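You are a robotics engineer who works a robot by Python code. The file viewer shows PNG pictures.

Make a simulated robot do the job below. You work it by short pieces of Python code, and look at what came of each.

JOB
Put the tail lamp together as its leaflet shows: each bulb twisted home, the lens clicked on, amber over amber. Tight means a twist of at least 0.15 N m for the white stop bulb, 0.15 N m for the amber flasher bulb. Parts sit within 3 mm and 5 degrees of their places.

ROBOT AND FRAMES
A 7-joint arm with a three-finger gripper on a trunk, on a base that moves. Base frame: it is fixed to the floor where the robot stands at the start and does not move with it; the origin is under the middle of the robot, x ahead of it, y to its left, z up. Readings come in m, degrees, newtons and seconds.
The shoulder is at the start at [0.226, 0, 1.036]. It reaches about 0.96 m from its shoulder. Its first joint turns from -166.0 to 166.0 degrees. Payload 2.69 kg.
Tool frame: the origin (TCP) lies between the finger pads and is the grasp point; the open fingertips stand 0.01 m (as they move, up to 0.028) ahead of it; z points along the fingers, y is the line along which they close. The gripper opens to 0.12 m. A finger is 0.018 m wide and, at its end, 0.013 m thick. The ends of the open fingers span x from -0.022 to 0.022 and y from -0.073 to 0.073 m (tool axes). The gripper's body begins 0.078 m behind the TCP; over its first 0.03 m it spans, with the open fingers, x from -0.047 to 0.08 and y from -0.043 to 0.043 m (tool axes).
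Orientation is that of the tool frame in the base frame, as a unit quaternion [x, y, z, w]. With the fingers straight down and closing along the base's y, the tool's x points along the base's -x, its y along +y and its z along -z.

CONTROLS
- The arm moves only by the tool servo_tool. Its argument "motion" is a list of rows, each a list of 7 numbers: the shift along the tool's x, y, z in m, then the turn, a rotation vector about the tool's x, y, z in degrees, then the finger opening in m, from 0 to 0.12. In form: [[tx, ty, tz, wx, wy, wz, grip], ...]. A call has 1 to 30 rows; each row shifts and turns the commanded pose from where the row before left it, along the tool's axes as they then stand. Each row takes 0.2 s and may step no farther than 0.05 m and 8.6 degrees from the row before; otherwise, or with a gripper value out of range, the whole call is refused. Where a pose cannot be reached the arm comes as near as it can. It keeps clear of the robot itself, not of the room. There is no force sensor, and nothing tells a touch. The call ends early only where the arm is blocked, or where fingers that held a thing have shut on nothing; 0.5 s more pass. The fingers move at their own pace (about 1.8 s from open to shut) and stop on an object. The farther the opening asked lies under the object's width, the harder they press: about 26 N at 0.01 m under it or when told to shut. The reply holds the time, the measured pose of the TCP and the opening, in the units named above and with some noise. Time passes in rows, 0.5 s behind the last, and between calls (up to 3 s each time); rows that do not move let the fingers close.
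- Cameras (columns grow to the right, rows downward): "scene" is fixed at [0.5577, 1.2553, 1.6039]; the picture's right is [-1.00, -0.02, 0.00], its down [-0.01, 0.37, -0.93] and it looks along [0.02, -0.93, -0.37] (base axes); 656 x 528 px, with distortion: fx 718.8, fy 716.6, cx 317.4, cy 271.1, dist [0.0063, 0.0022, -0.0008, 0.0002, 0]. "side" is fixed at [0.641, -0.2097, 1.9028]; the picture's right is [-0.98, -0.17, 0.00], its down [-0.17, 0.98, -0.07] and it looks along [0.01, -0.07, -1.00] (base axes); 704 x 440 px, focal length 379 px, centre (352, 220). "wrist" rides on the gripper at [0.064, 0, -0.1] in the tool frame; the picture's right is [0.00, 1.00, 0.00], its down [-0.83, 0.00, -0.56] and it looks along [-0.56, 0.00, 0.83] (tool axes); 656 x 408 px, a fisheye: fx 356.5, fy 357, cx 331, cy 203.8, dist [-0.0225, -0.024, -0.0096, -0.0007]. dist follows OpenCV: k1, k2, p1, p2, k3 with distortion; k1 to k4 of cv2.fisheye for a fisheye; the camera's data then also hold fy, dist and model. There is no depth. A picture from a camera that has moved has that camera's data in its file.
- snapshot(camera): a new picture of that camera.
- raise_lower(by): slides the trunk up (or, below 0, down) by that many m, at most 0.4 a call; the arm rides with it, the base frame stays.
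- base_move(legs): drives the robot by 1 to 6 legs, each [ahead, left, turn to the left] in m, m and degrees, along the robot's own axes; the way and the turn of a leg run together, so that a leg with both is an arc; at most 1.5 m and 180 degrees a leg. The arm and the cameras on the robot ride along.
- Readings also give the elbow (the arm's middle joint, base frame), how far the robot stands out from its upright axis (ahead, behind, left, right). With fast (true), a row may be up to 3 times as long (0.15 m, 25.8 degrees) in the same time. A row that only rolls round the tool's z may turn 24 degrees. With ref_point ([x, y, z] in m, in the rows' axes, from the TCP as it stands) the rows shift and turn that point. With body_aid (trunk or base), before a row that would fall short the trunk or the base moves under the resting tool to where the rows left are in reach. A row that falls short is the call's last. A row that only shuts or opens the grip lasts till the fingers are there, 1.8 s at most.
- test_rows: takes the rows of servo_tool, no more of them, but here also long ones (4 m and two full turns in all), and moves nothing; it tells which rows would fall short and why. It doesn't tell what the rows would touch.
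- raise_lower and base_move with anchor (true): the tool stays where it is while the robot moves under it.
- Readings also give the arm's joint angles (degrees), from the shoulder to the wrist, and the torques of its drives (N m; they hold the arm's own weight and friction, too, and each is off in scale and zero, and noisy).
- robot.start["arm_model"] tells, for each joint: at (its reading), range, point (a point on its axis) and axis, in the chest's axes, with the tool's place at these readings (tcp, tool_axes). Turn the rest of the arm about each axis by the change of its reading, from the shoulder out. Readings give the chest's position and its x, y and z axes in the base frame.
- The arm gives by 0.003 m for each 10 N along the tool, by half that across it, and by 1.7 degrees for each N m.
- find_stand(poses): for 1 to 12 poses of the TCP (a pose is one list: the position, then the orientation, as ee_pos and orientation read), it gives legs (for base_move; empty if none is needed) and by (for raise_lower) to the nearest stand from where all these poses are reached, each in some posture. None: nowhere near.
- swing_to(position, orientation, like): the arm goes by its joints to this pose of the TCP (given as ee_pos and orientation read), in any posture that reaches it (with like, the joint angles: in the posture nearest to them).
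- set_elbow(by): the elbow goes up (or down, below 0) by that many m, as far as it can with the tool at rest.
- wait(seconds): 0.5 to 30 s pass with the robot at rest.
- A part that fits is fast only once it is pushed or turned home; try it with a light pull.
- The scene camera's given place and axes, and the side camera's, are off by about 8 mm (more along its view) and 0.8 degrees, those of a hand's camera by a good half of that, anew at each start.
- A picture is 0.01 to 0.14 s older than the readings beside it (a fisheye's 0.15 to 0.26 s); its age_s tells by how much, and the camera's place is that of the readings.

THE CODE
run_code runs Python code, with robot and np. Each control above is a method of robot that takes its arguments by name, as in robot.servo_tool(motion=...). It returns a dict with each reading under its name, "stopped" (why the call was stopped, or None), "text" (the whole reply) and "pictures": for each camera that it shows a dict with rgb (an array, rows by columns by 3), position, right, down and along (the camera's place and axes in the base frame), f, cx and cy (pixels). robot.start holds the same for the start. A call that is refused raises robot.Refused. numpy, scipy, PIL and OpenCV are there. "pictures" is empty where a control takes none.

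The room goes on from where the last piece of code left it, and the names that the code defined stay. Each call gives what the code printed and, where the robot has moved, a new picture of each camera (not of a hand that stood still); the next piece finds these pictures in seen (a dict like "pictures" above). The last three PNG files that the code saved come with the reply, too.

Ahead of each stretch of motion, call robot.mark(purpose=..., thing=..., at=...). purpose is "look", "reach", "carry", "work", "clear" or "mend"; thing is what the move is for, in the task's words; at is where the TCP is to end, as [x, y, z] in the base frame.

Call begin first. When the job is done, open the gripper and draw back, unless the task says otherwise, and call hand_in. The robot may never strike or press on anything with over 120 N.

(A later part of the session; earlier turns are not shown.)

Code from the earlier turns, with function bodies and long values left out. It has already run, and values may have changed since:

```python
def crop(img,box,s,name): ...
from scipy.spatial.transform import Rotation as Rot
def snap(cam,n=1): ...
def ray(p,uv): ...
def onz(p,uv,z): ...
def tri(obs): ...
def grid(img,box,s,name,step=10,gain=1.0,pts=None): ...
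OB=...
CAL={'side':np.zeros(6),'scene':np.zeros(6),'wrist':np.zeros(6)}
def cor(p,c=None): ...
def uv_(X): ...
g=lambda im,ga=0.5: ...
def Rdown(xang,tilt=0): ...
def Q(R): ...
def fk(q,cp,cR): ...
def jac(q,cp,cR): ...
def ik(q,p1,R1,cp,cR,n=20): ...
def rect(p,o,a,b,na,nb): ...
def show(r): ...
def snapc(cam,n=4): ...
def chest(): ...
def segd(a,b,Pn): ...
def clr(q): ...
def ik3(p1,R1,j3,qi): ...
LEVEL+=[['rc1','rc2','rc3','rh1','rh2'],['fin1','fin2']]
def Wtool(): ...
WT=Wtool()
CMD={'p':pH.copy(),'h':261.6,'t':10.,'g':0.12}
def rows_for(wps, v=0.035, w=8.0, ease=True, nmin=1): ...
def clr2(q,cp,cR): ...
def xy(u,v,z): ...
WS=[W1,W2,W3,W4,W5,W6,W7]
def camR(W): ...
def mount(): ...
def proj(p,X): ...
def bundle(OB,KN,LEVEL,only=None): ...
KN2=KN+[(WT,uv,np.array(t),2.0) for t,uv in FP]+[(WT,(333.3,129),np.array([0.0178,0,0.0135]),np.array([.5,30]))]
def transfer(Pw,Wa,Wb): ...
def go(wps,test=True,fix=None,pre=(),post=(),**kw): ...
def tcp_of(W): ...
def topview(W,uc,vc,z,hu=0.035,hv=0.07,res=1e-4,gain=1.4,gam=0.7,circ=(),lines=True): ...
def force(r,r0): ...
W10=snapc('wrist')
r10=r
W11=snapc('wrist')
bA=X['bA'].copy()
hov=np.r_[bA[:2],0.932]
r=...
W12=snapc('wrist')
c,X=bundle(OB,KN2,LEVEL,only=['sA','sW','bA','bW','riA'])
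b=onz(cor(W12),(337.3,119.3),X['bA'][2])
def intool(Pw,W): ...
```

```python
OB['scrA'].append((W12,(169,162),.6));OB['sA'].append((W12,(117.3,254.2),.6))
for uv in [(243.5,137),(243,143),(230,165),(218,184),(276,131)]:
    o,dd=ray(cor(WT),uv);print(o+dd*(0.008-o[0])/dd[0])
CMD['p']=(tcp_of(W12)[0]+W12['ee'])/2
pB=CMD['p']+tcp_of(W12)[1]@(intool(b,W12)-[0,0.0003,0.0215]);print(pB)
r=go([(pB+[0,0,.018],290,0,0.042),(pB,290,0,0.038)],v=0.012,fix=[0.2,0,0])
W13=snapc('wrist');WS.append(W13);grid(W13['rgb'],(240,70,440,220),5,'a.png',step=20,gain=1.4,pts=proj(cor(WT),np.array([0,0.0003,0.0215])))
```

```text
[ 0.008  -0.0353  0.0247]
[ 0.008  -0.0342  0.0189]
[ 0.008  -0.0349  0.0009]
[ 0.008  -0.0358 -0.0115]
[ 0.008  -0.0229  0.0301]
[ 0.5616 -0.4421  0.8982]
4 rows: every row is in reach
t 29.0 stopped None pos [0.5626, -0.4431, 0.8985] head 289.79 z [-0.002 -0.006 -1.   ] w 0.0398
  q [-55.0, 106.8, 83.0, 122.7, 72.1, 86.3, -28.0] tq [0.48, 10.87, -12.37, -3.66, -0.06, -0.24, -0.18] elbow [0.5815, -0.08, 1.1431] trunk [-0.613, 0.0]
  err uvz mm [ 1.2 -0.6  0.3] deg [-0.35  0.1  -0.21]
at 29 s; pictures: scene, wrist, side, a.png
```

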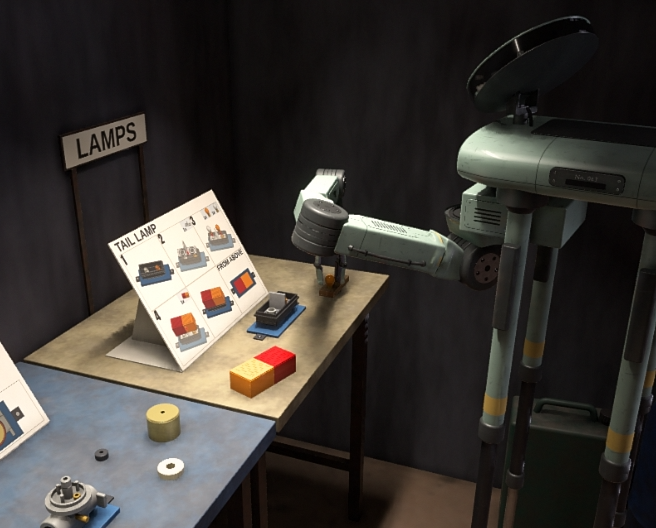

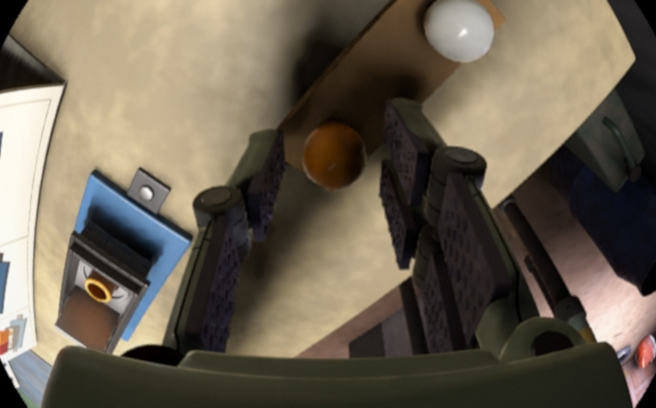

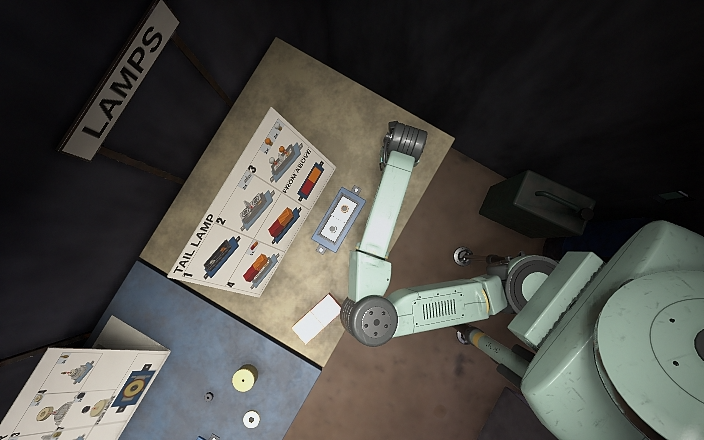

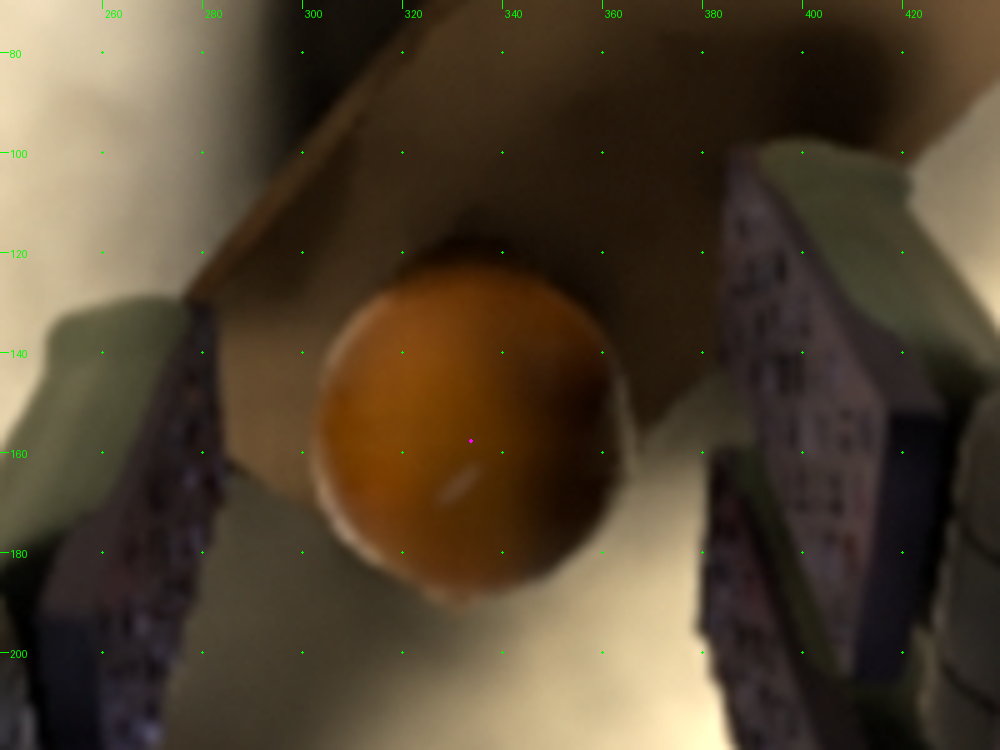

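```python
def rel(rows):
    r=show(robot.servo_tool(motion=[[float(x) for x in w] for w in rows]))
    for w in rows:
        CMD['p']=CMD['p']+Rdown(CMD['h'],CMD['t'])@np.array(w[:3]);CMD['h']-=w[5];CMD['g']=w[6]
    print('  err uvz mm',uv_(np.array(r['ee_pos'])-CMD['p']).round(4)*1000,'cmd h',CMD['h'])
    return r
r=rel([[0.0007,0,0,0,0,0,0.03],[0,0,0,0,0,0,0.013]])
W14=snapc('wrist');WS.append(W14);grid(W14['rgb'],(240,70,440,220),5,'a.png',step=20,gain=1.6,pts=proj(cor(WT),np.array([0,0.0003,0.0215])))
```

```text
t 30.2 stopped None pos [0.5625, -0.4455, 0.8978] head 289.79 z [-0.002 -0.006 -1.   ] w 0.0243
  q [-54.8, 106.8, 83.1, 122.6, 72.1, 86.3, -28.0] tq [0.34, 11.11, -12.54, -4.02, -0.15, -0.16, -0.1] elbow [0.5781, -0.0842, 1.1453] trunk [-0.613, 0.0]
  err uvz mm [ 1.5 -2.4 -0.4] cmd h 290.0
at 30 s; pictures: scene, wrist, side, a.png
```

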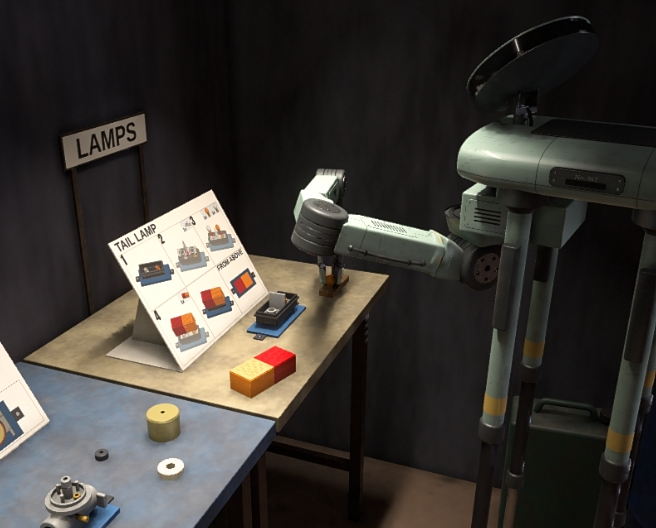

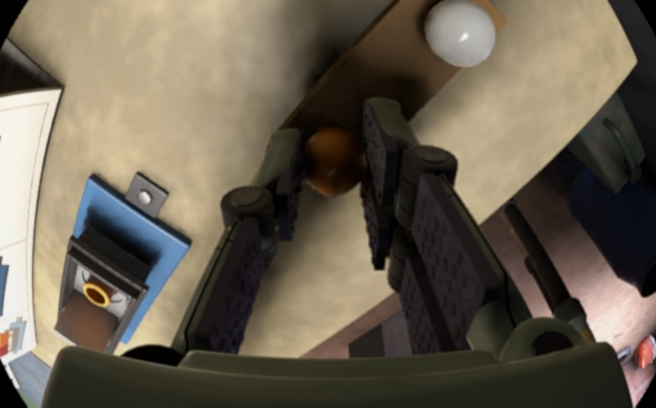

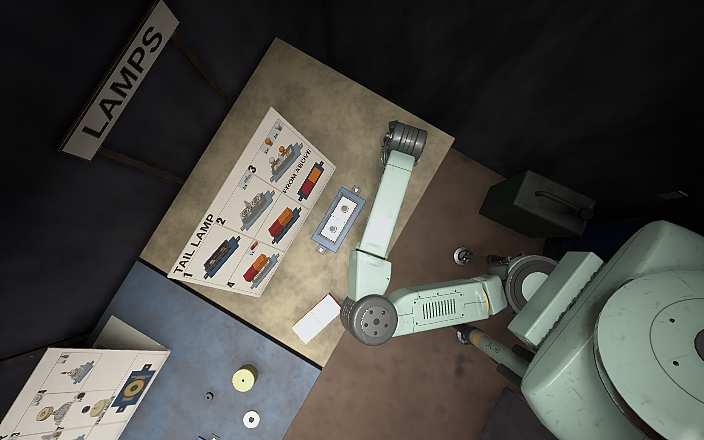

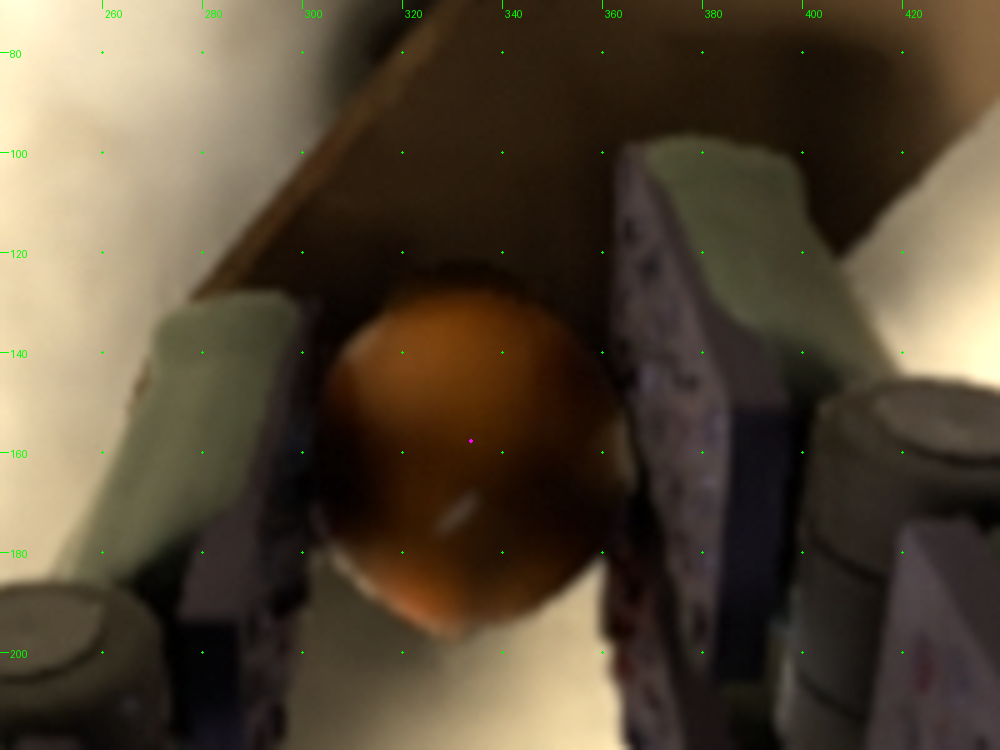

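```python
sA=X['sA'].copy()
robot.mark(purpose='carry',thing='amber flasher bulb',at=[float(sA[0]),float(sA[1]),0.915])
p0=CMD['p'].copy()
r=go([(p0+[0,0,.03],290,0,.013),(np.r_[(p0*.6+sA*.4)[:2],0.965],345,0,.013),(np.r_[(p0*.02+sA*.98)[:2],0.965],422,0,.013),(np.r_[sA[:2],0.955],430,0,.013)],v=0.02,w=8.4)
W15=snapc('wrist');WS.append(W15);C15=snapc('scene',8)
grid(W15['rgb'],(240,30,440,220),5,'a.png',step=20,gain=1.6,pts=np.r_[proj(cor(WT),np.array([0,0.0003,0.0215])),proj(cor(W15),sA)])
grid(C15['rgb'],(255,245,310,315),14,'b.png',gain=1.8)
```

```text
20 rows: every row is in reach
t 34.7 stopped None pos [0.6725, -0.3105, 0.9547] head 69.8 z [ 0.001 -0.004 -1.   ] w 0.0243
  q [-74.7, 110.9, 79.9, 112.1, 66.9, 90.7, -139.2] tq [0.24, 12.05, -13.05, -4.67, 0.01, -0.22, -0.15] elbow [0.5157, 0.0175, 1.1678] trunk [-0.613, 0.0]
  err uvz mm [ 0.1 -1.3 -0.3] deg [-0.25 -0.04 -0.2 ]
at 35 s; pictures: scene, wrist, side, a.png, b.png
```

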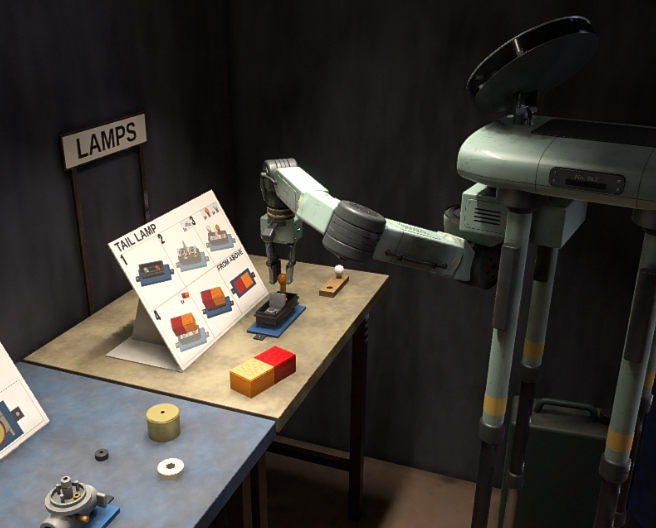

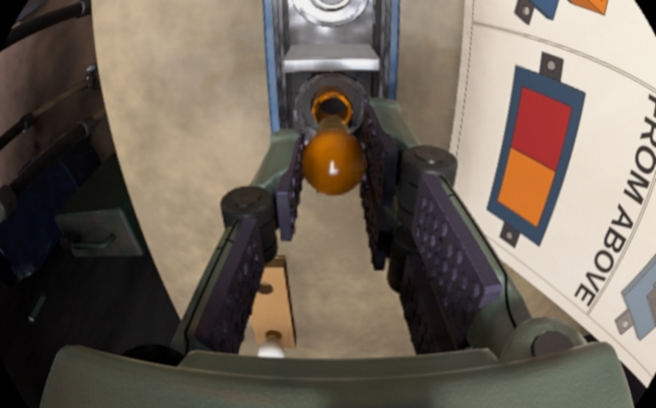

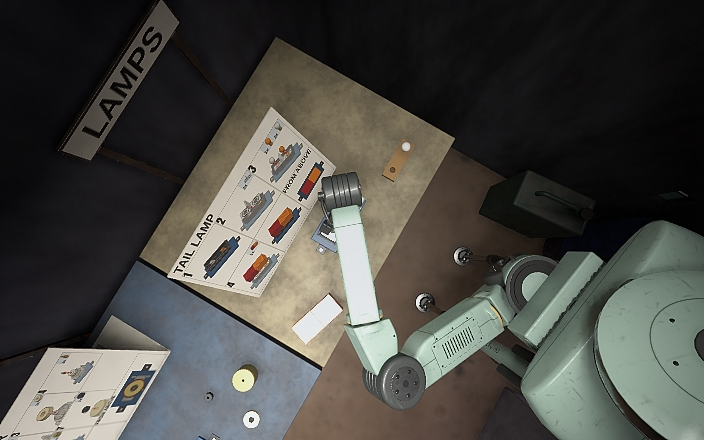

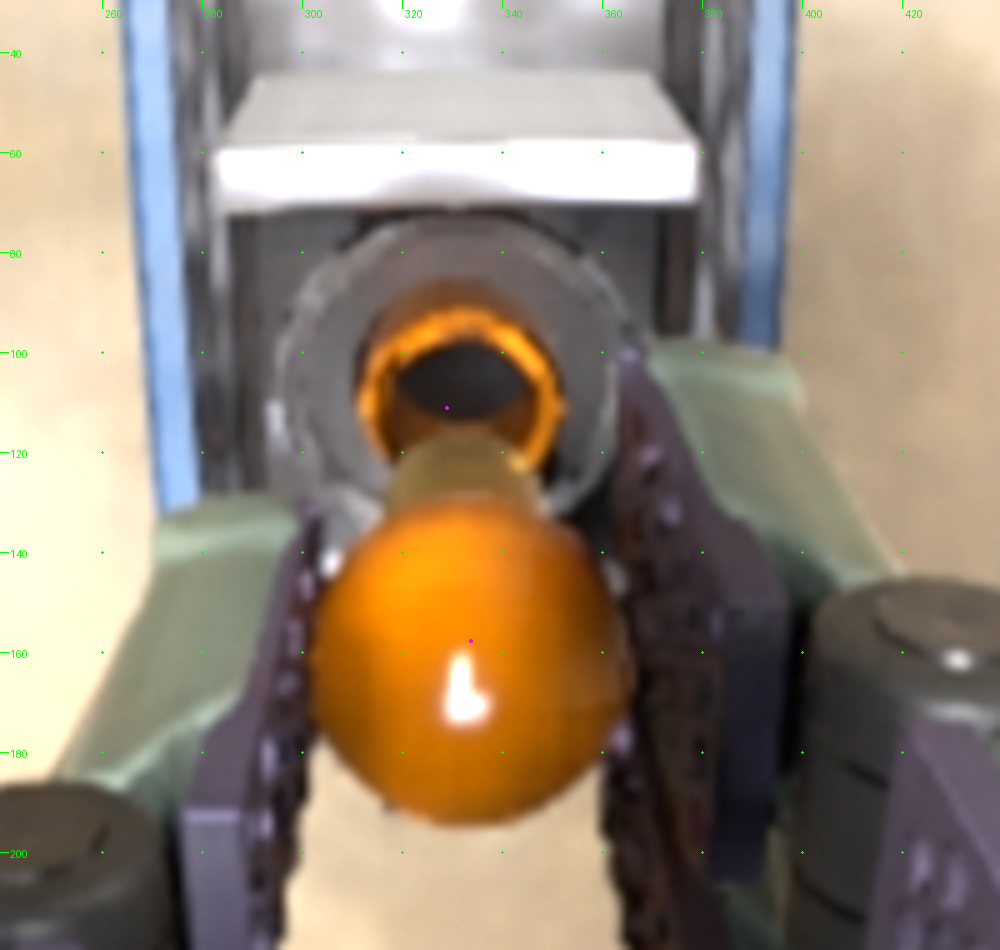

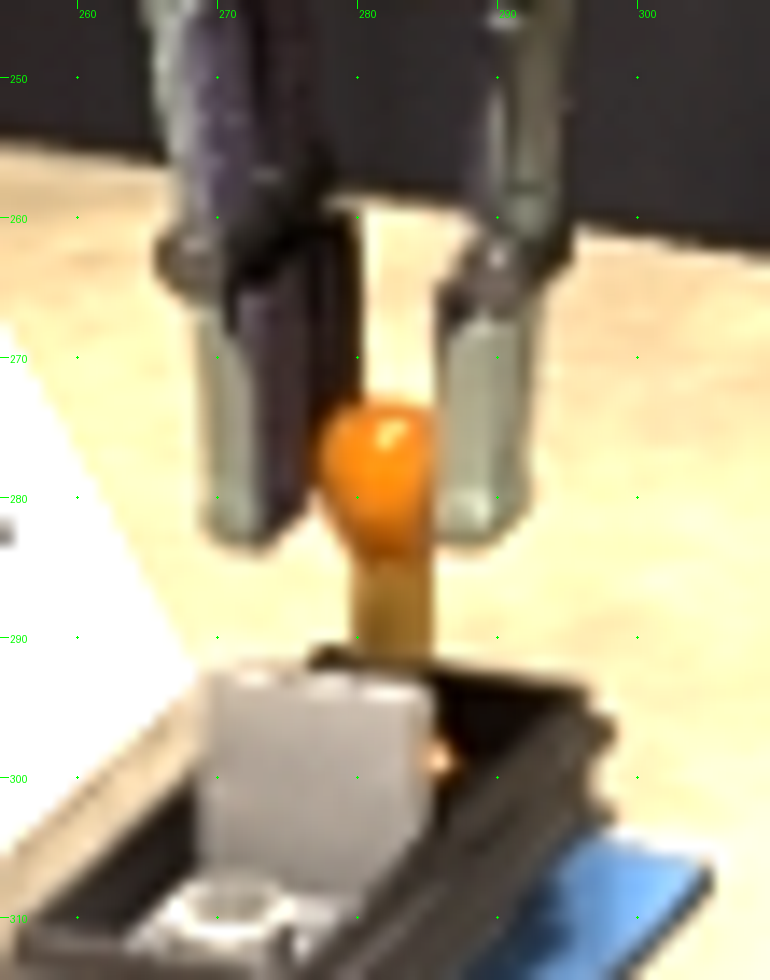

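```python
OB['sA'].append((W15,(331.6,110.7),.6));OB['bW']+=[(W13,(459,29.3),1.2),(W14,(460,32.8),1.2)];OB['bA'].append((W13,(334,155.5),.8))
c,X=bundle(OB,KN2,LEVEL,only=['sA','sW','bA','bW','riA']);CAL.update(c)
def toolz(uv,z):
    o,dd=ray(cor(WT),uv);return o+dd*(z-o[2])/dd[2]
o,dd=ray(cor(WT),(333.5,162));print('globe by size',o+dd*0.013/np.sin(32.7/356.5))
gc,_=tri([(cor(W15),(333.5,162)),(cor(C15),(282.4,278))]);print('globe tri',intool(gc,W15),_)
print('foot near edge tri',intool(tri([(cor(W15),(331.5,115)),(cor(C15),(281.5,292))])[0],W15))
for z in (.052,.055,.058):print('foot near edge',toolz((331.5,115),z),toolz((317,130),z),toolz((347.5,130),z))
sk=onz(cor(W15),(331.6,110.7),X['sA'][2]);print('socket',sk,intool(sk,W15))
print('fin',[intool(onz(cor(W15),uv,.910),W15) for uv in [(284,72),(379,70),(282.5,59.5)]])
print(tcp_of(W15)[0],np.degrees(Rot.from_matrix(tcp_of(W15)[1]@Rdown(430).T).as_rotvec()))
th=np.linspace(0,2*np.pi,40);ring=lambda c,rr:np.array(c)+rr*np.stack([np.cos(th),np.sin(th),0*th],1)
grid(W15['rgb'],(295,80,370,150),13,'a.png',step=10,gain=2,pts=np.r_[proj(cor(WT),ring([-.001,-.0003,.055],.0075))])
```

```text
cost 59.05196649040429 178
wrist [-0.0012  0.0032 -0.0021] [-0.0964  0.1696  0.1952] [0.0003 0.0004 0.0006] [0.1165 0.0904 0.0962]
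sA [ 0.6732 -0.3096  0.8787] [0.0003 0.0003 0.0008] [[0.1, 0.0], [0.4, 0.1], [-0.1, -0.2], [-0.0, 0.1], [-0.9, -0.1], [0.2, 0.8], [0.4, -0.0], [-0.2, -0.0], [-0.4, 0.1]]
sW [ 0.6952 -0.2489  0.8788] [0.0005 0.0003 0.0008] [[0.1, 0.3], [0.1, 0.3], [0.1, -0.4], [0.1, 0.3], [0.3, -0.4], [0.1, 0.4], [-0.0, -0.3], [-0.2, 0.7]]
bW [ 0.5382 -0.5082  0.8755] [0.0004 0.0004 0.0008] [[-0.2, -0.1], [0.1, 0.2], [0.3, -0.0], [0.2, 1.0], [0.6, -1.4], [0.0, -0.0]]
bA [ 0.5621 -0.4428  0.8754] [0.0003 0.0004 0.0008] [[-0.2, -0.2], [-0.0, -0.2], [-0.2, -0.2], [0.0, -1.0], [-0.7, -0.7], [0.0, -0.3], [-0.4, 1.3]]
riA [ 0.6436 -0.3294  0.8821] [0.0005 0.0007 0.0014] [[0.1, -0.4], [-0.1, 0.3]]
globe by size [-0.0027  0.0002  0.0233]
globe tri [-0.0035 -0.0001  0.0243] [0.0004, 0.0004]
foot near edge tri [ 0.0048 -0.0008  0.0572]
foot near edge [ 0.0069 -0.0005  0.052 ] [-0.0006 -0.0072  0.052 ] [-0.0006  0.007   0.052 ]
foot near edge [ 0.0058 -0.0005  0.055 ] [-0.0018 -0.0073  0.055 ] [-0.0018  0.0072  0.055 ]
foot near edge [ 0.0048 -0.0004  0.058 ] [-0.003  -0.0074  0.058 ] [-0.003   0.0073  0.058 ]
socket [ 0.6741 -0.3097  0.8787] [ 0.0006 -0.0003  0.0765]
fin [array([ 0.0292, -0.0205,  0.045 ]), array([0.0302, 0.0193, 0.0451]), array([ 0.0347, -0.0209,  0.045 ])]
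[ 0.6744 -0.3106  0.9554] [-0.2009 -0.0227 -0.1841]
at 35 s; pictures: a.png
```

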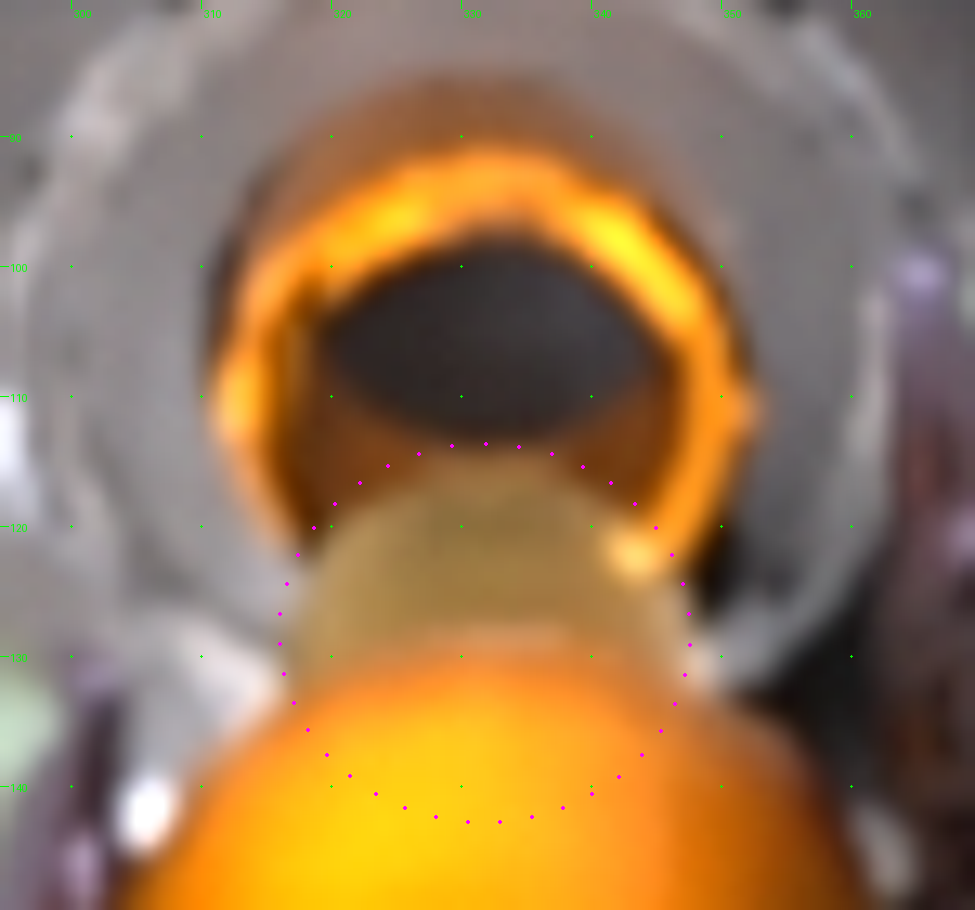

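```python
r15=r
r=rel([[0.0015,0,0.006,0,0,0,.013],[0.0008,0,0.008,0,0,0,.013],[0,0,0.0045,0,0,0,.013]])
W16=snapc('wrist');WS.append(W16);C16=snapc('scene',8)
grid(W16['rgb'],(295,80,370,150),13,'a.png',step=10,gain=2,pts=np.r_[proj(cor(WT),ring([-.0017,-.0003,.058],.0105))])
print(tcp_of(W16)[0])
```

```text
t 35.7 stopped None pos [0.6736, -0.3082, 0.937] head 69.8 z [ 0.001 -0.004 -1.   ] w 0.0243
  q [-74.8, 109.8, 81.8, 113.1, 68.5, 89.2, -139.4] tq [0.13, 12.17, -13.46, -4.24, -0.03, -0.2, -0.16] elbow [0.5182, 0.0172, 1.1619] trunk [-0.613, 0.0]
  err uvz mm [ 0.3 -1.   0.5] cmd h 430.0
[ 0.6756 -0.3088  0.9365]
at 36 s; pictures: scene, wrist, side, a.png
```

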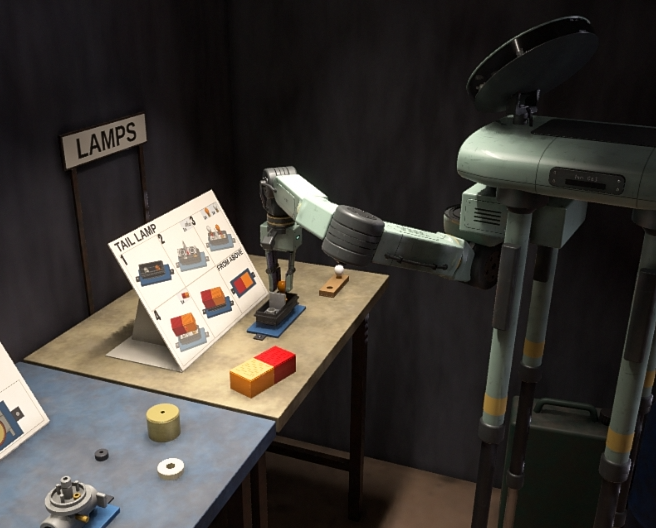

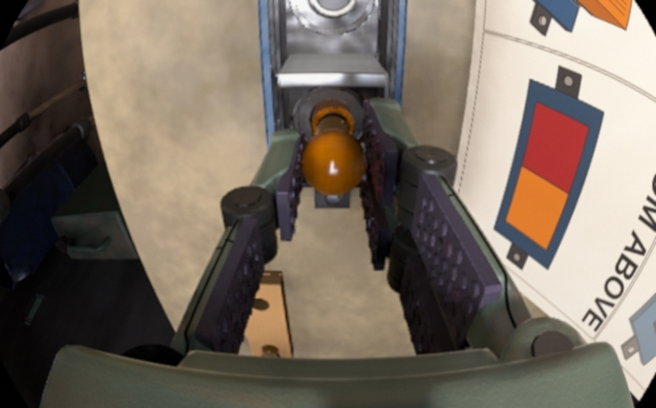

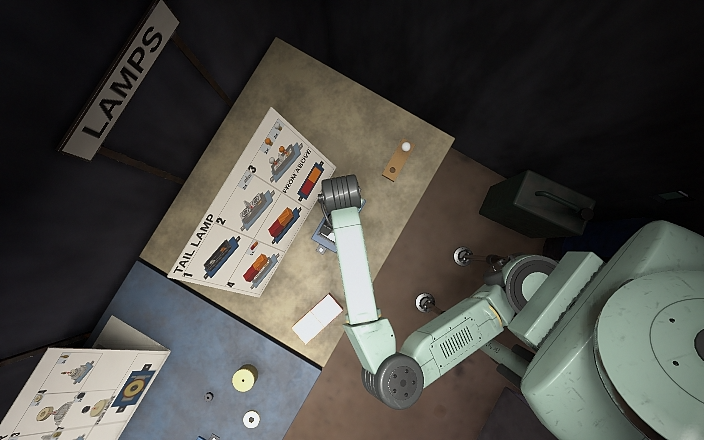

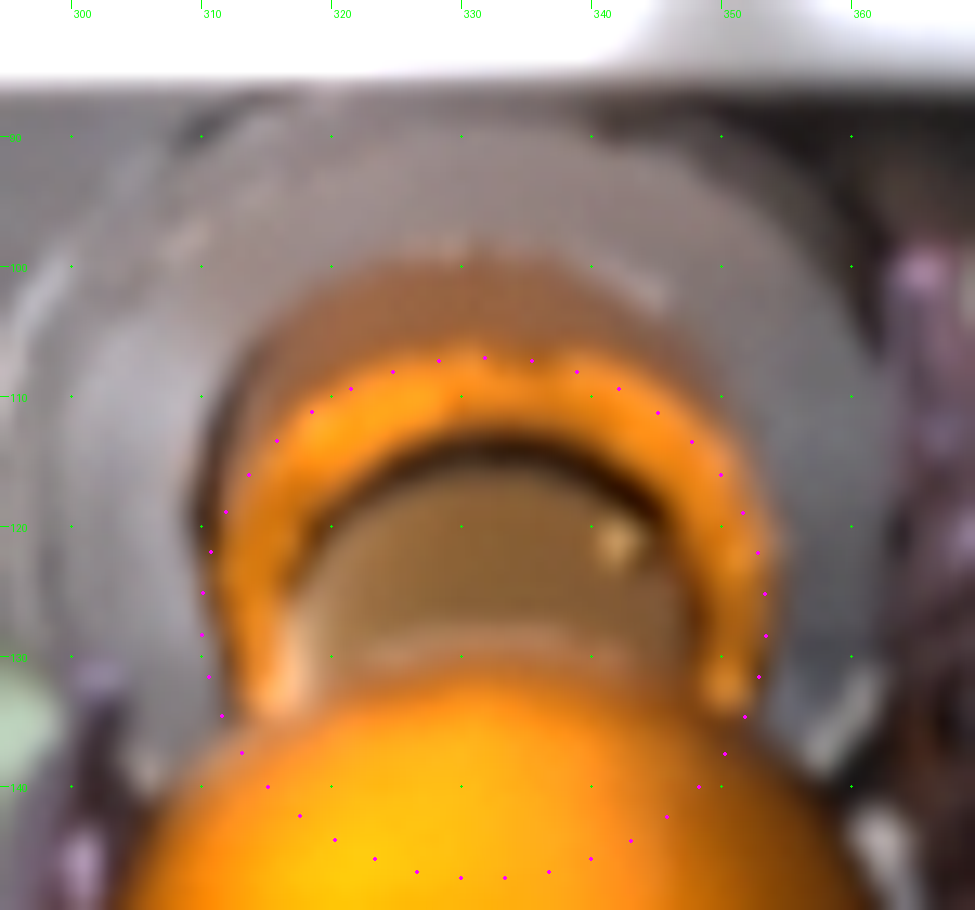

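```python
r16=r
r=rel([[0.0002,0.0002,0.002,0,0,0,.013],[0,0,0.003,0,0,0,.013],[0,0,0.003,0,0,0,.013]]);f=force(r,r16);print(f)
if f[2]<4:
    r=rel([[0,0,0.004,0,0,0,.013],[0,0,0.004,0,0,0,.013],[0,0,0.003,0,0,0,.013]]);print(force(r,r16))
W17=snapc('wrist');WS.append(W17);print(tcp_of(W17)[0])
grid(W17['rgb'],(240,60,440,230),5,'a.png',step=20,gain=1.6,pts=[(333.5,162)])
```

```text
t 36.5 stopped None pos [0.6755, -0.3087, 0.9299] head 69.8 z [ 0.001 -0.004 -1.   ] w 0.0243
  q [-74.8, 109.4, 82.6, 113.5, 69.3, 88.5, -139.5] tq [0.45, 11.57, -12.71, -4.44, 0.04, -0.21, -0.1] elbow [0.5168, 0.0177, 1.1592] trunk [-0.613, 0.0]
  err uvz mm [ 2.1 -1.1  1.4] cmd h 430.0
[-1.1  0.7  2.6]
t 37.3 stopped None pos [0.6732, -0.3097, 0.9221] head 69.8 z [ 0.003 -0.005 -1.   ] w 0.0243
  q [-74.8, 109.0, 83.4, 114.0, 70.1, 87.8, -139.8] tq [1.18, 9.76, -8.09, -2.96, -0.19, -0.64, -0.07] elbow [0.5193, 0.0197, 1.1556] trunk [-0.613, 0.0]
  err uvz mm [ 0.3 -2.8  4.6] cmd h 430.0
[-1.3  1.8 14.6]
[ 0.6748 -0.3076  0.9217]
at 37 s; pictures: scene, wrist, side, a.png
```

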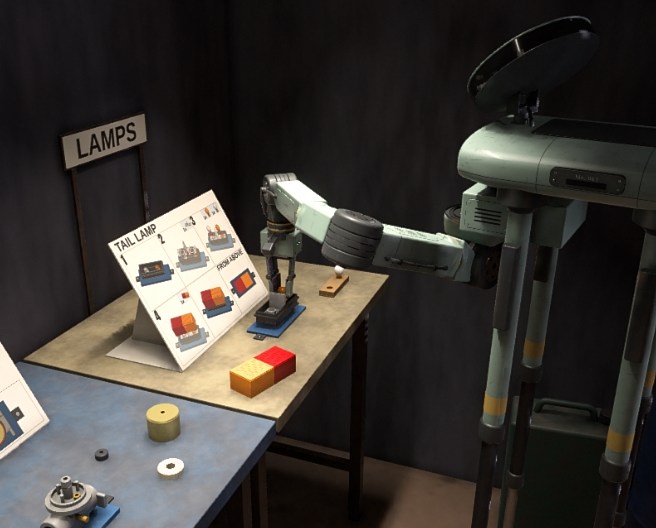

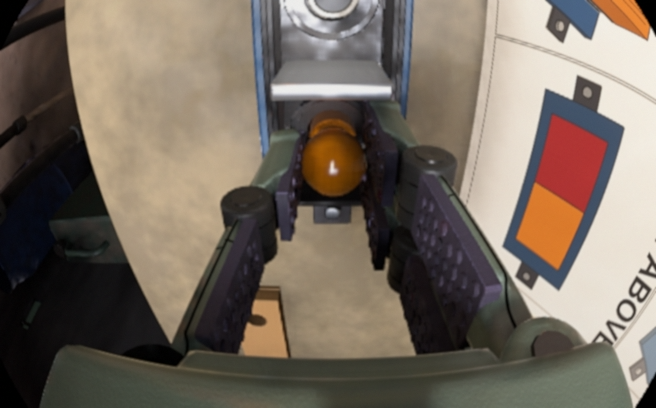

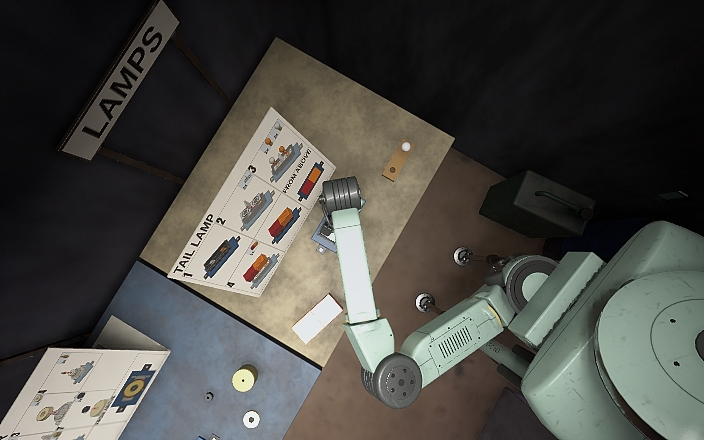

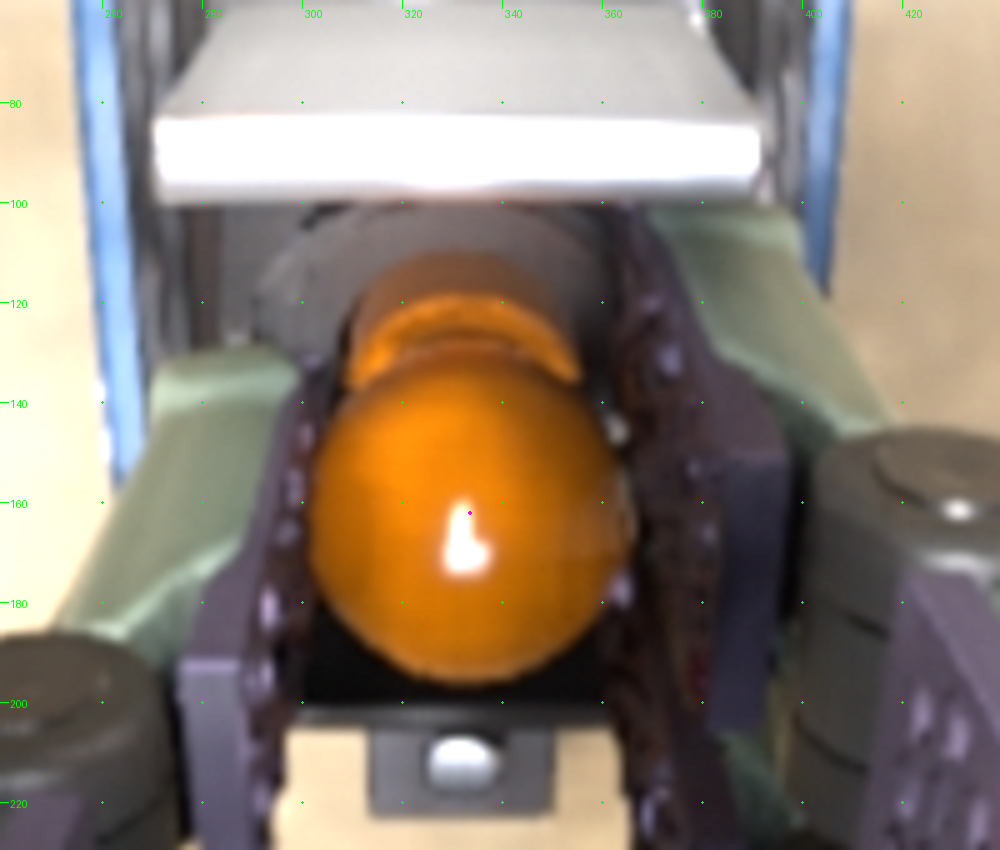

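```python
robot.mark(purpose='work',thing='amber flasher bulb',at=[float(x) for x in r['ee_pos']])
def twist(steps,ref,dz=0,g=.013):
    rows=[[0,0,float(dz/len(steps)),0,0,float(a),g] for a in steps]
    r=show(robot.servo_tool(motion=rows,ref_point=[float(x) for x in ref]))
    c=CMD['p']+Rdown(CMD['h'])@np.array(ref)-[0,0,dz];CMD['h']-=sum(steps);CMD['p']=c-Rdown(CMD['h'])@np.array(ref)
    print('  err uvz mm',uv_(np.array(r['ee_pos'])-CMD['p']).round(4)*1000,'cmd h',CMD['h']%360);return r
refA=[-0.002,-0.0001,0.0]
r=twist([10,10,10],refA,dz=-0.0008);print(force(r,r16))
```

```text
t 38.3 stopped None pos [0.6749, -0.3079, 0.9217] head 40.13 z [ 0.004 -0.005 -1.   ] w 0.0243
  q [-74.2, 105.3, 81.2, 113.9, 72.5, 91.2, -111.2] tq [0.57, 10.7, -9.88, -2.68, -0.31, -0.21, -0.03] elbow [0.5265, 0.0196, 1.135] trunk [-0.613, 0.0]
  err uvz mm [ 0.3 -0.2  3.4] cmd h 40.0
[1.5 0.1 8.8]
at 38 s; pictures: scene, wrist, side
```

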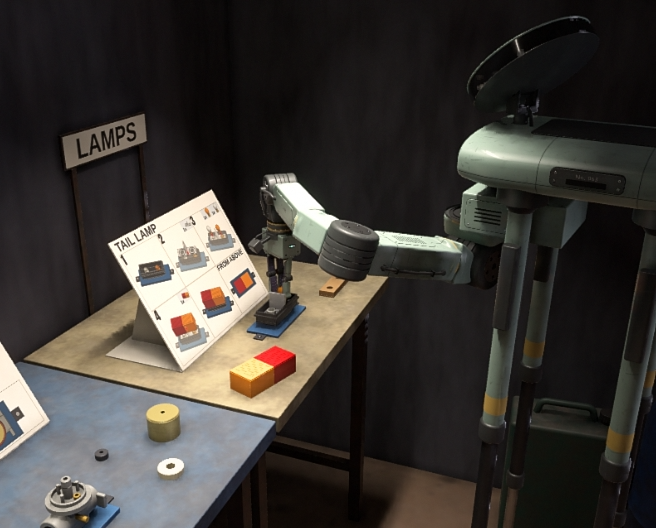

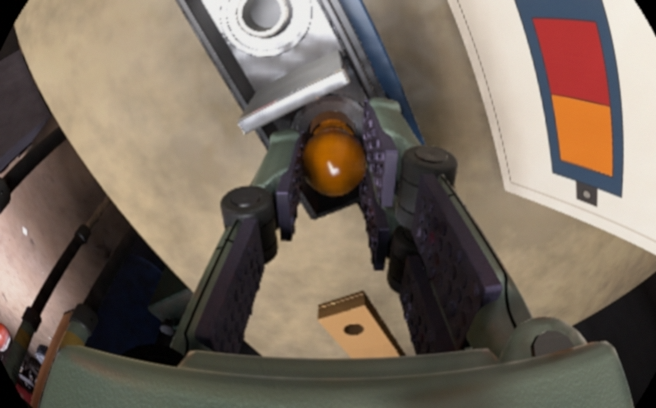

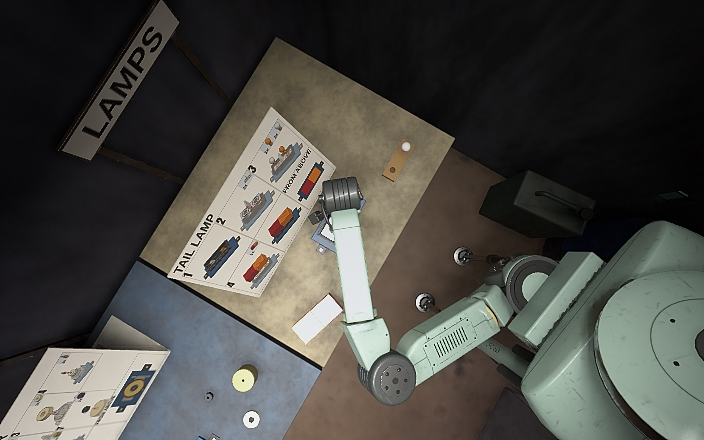

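```python
T0=-0.115
for i in range(3):
    r=twist([10,10],refA);t7=r['joint torques'][6]-T0;print('twist',round(t7,2),force(r,r16))
    if t7>0.24 or r['stopped']:break
W18=snapc('wrist');grid(W18['rgb'],(200,60,440,260),4,'a.png',step=20,gain=1.6,pts=[(333.5,162)])
```

```text
t 39.1 stopped None pos [0.6752, -0.3088, 0.9213] head 20.17 z [ 0.005 -0.005 -1.   ] w 0.0243
  q [-73.8, 103.5, 80.2, 113.9, 73.8, 92.9, -91.9] tq [1.03, 10.53, -10.04, -2.6, -0.43, -0.16, -0.19] elbow [0.5304, 0.0205, 1.1252] trunk [-0.613, 0.0]
  err uvz mm [ 0.3 -0.5  3. ] cmd h 20.0
twist -0.07 [2.  0.9 8.7]
t 39.9 stopped None pos [0.6759, -0.3098, 0.9216] head 0.34 z [ 0.002 -0.006 -1.   ] w 0.0243
  q [-73.3, 101.8, 79.2, 113.7, 74.8, 94.7, -72.4] tq [1.78, 11.03, -11.41, -2.69, -0.33, -0.89, 0.03] elbow [0.5316, 0.0231, 1.1167] trunk [-0.613, 0.0]
  err uvz mm [ 1.  -0.6  3.3] cmd h 0.0
twist 0.15 [1.5 3.1 6. ]
t 40.9 stopped None pos [0.6759, -0.3103, 0.9213] head 340.3 z [-0.003 -0.008 -1.   ] w 0.0243
  q [-73.0, 100.1, 78.2, 113.6, 75.7, 96.2, -52.8] tq [0.51, 11.38, -11.23, -2.0, -0.21, -0.19, 0.16] elbow [0.5363, 0.0235, 1.1053] trunk [-0.613, 0.0]
  err uvz mm [ 1.1 -0.3  3. ] cmd h 340.0
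twist 0.28 [ 3.8 -0.2  4.8]
at 41 s; pictures: scene, wrist, side, a.png
```

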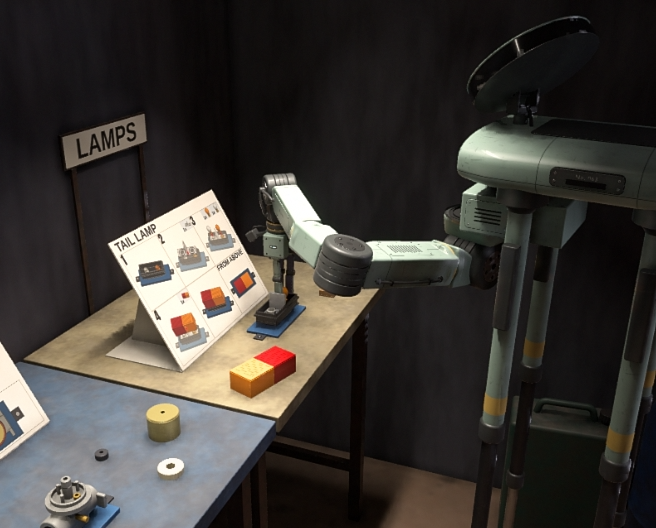

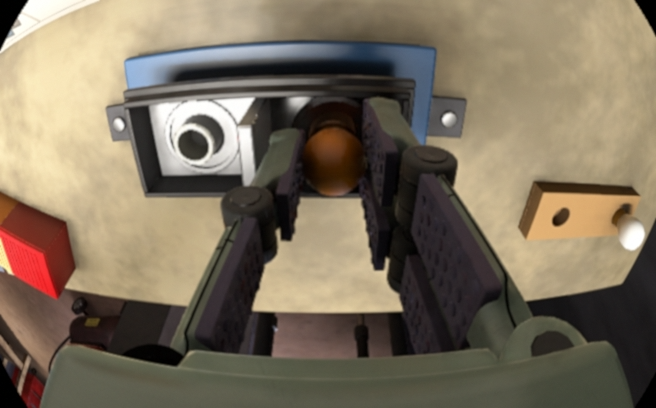

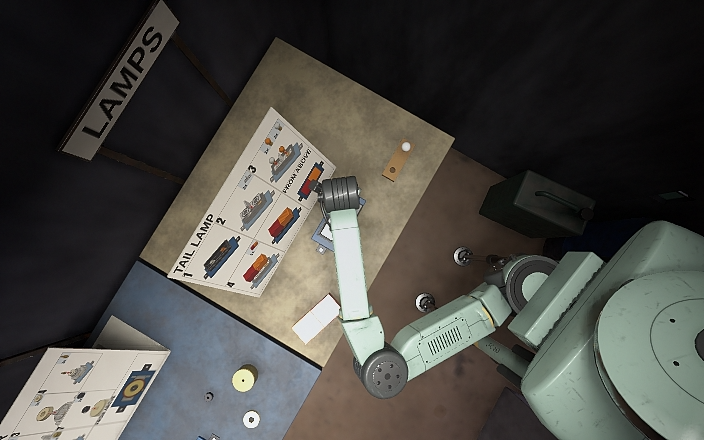

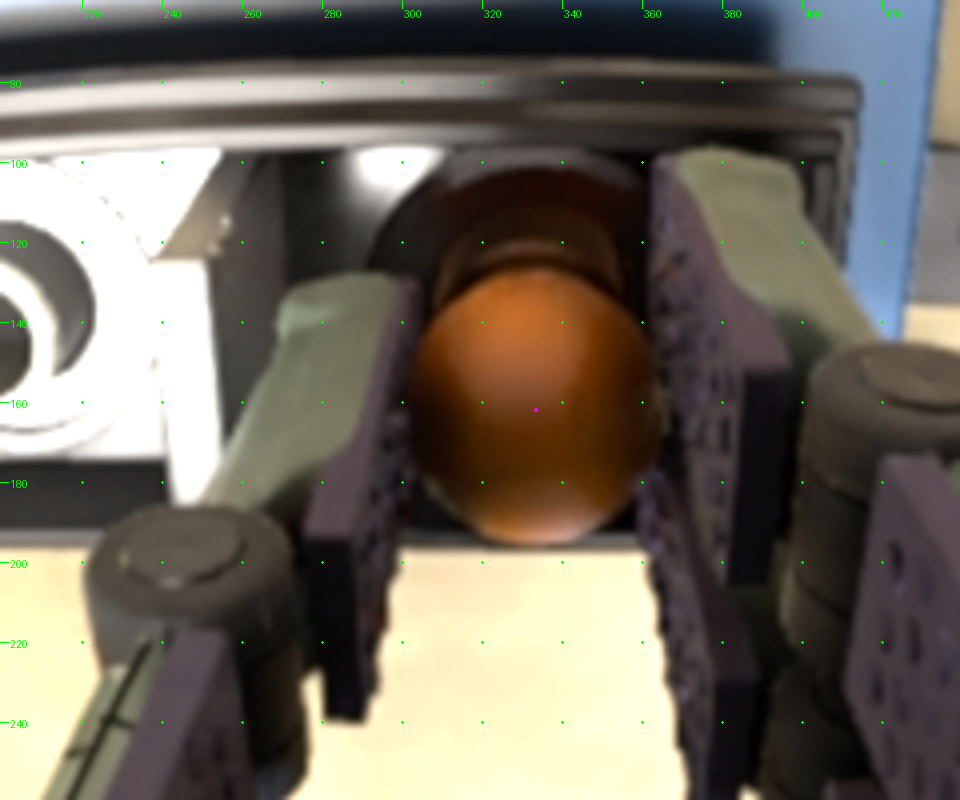

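```python
r=twist([5,5],refA);t7=r['joint torques'][6]-T0;print('twist',round(t7,2),force(r,r16))
if t7>0.22:
    r=rel([[0,0,-0.003,0,0,0,.013],[0,0,-0.0025,0,0,0,.013]]);print('twist',round(r['joint torques'][6]-T0,2),force(r,r16))
W19=snapc('wrist');grid(W19['rgb'],(200,60,440,260),4,'a.png',step=20,gain=1.6,pts=[(333.5,162)]);print(tcp_of(W18)[0],tcp_of(W19)[0])
```

```text
t 41.7 stopped None pos [0.674, -0.3112, 0.921] head 330.2 z [ 0.004 -0.001 -1.   ] w 0.0243
  q [-72.5, 99.1, 77.5, 113.8, 76.7, 97.5, -43.4] tq [0.68, 11.37, -11.59, -2.95, 0.0, -0.4, 0.15] elbow [0.538, 0.0168, 1.104] trunk [-0.613, 0.0]
  err uvz mm [-0.3 -1.5  2.7] cmd h 330.0
twist 0.27 [1.5 0.7 4.6]
t 42.3 stopped None pos [0.674, -0.3113, 0.921] head 330.2 z [ 0.001  0.004 -1.   ] w 0.0243
  q [-72.5, 99.2, 77.4, 113.8, 76.6, 97.7, -43.4] tq [1.88, 14.49, -19.14, -4.09, -0.4, -0.93, 0.11] elbow [0.5364, 0.0202, 1.1004] trunk [-0.613, 0.0]
  err uvz mm [-0.3 -1.6 -2.8] cmd h 330.0
twist 0.23 [  2.    3.9 -13.5]
[ 0.6758 -0.3102  0.922 ] [ 0.6762 -0.3113  0.9198]
at 42 s; pictures: scene, wrist, side, a.png
```

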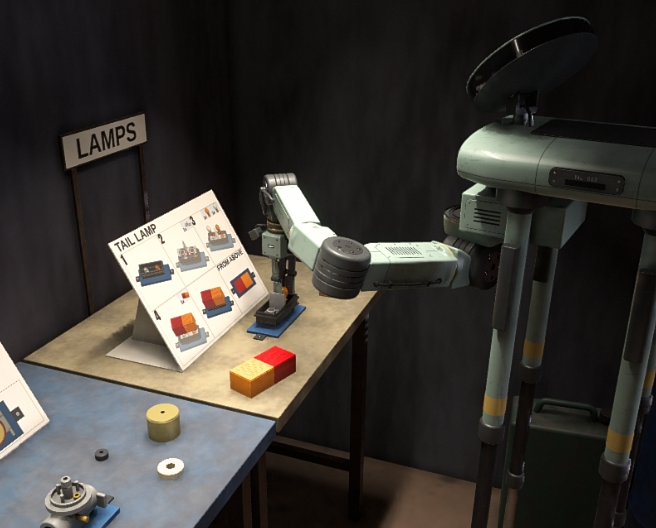

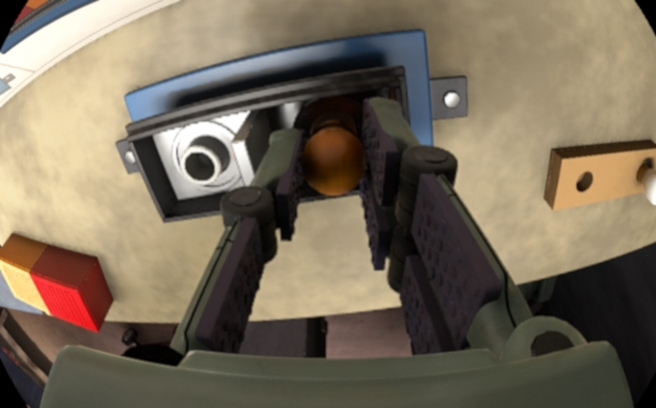

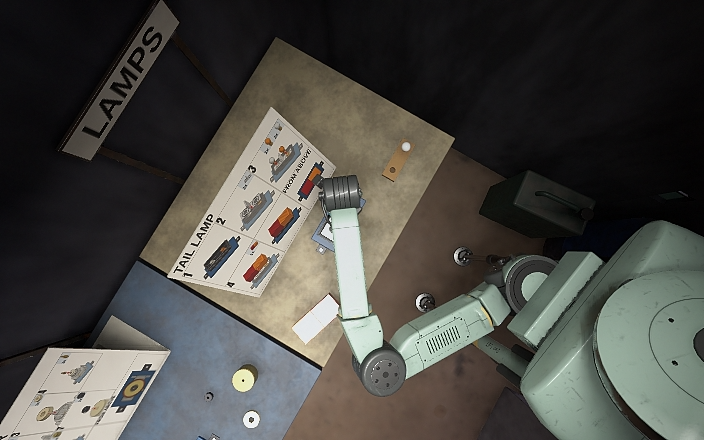

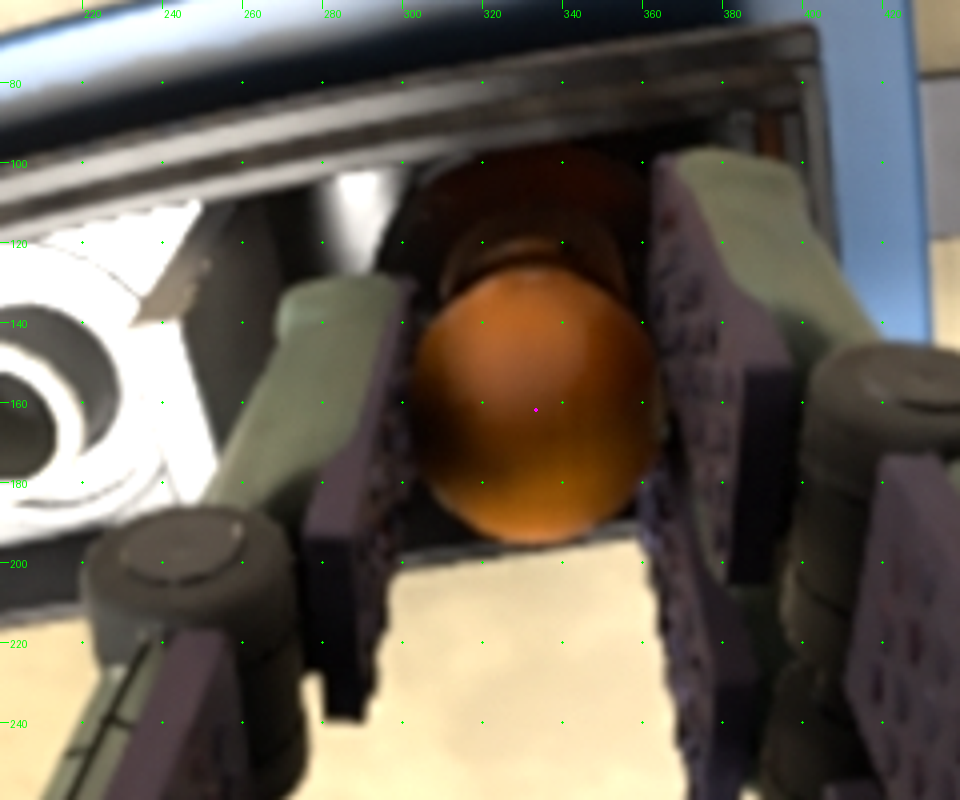

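```python
robot.mark(purpose='clear',thing='amber flasher bulb',at=[float(x) for x in CMD['p']+[0,0,.03]])
r=rel([[0,0,-0.002,0,0,0,.013],[0,0,0,0,0,0,.030]])
bW=X['bW'].copy();hov=np.r_[bW[:2],0.925]
robot.mark(purpose='reach',thing='white stop bulb',at=[float(bW[0]),float(bW[1]),0.8975])
p0=CMD['p'].copy()
r=go([(p0+[0,0,.028],330,0,.030),(np.r_[(p0*.7+bW*.3)[:2],0.96],318,0,.04),(np.r_[(p0*.03+bW*.97)[:2],0.945],292,0,.042),(hov,290,0,.042)],v=0.026)
W20=snapc('wrist');WS.append(W20);grid(W20['rgb'],(240,50,440,200),5,'a.png',step=20,gain=1.1,pts=proj(cor(W20),bW))
```

```text
t 43.1 stopped None pos [0.6748, -0.3113, 0.9272] head 330.09 z [ 0.002 -0.007 -1.   ] w 0.0295
  q [-72.5, 99.4, 76.8, 113.4, 76.0, 97.8, -43.1] tq [-0.05, 12.26, -13.07, -3.44, -0.15, -0.12, -0.05] elbow [0.5369, 0.0192, 1.1025] trunk [-0.613, 0.0]
  err uvz mm [ 0.5 -1.3  1.4] cmd h 330.0
12 rows: every row is in reach
t 45.8 stopped None pos [0.5395, -0.5097, 0.9243] head 290.11 z [ 0.004  0.002 -1.   ] w 0.0404
  q [-42.4, 105.3, 80.1, 115.9, 72.1, 92.0, -35.2] tq [-0.18, 11.69, -13.49, -3.7, -0.04, -0.23, -0.16] elbow [0.5998, -0.1492, 1.1377] trunk [-0.613, 0.0]
  err uvz mm [ 1.8 -1.  -0.7] deg [ 0.12 -0.23  0.11]
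at 46 s; pictures: scene, wrist, side, a.png
```

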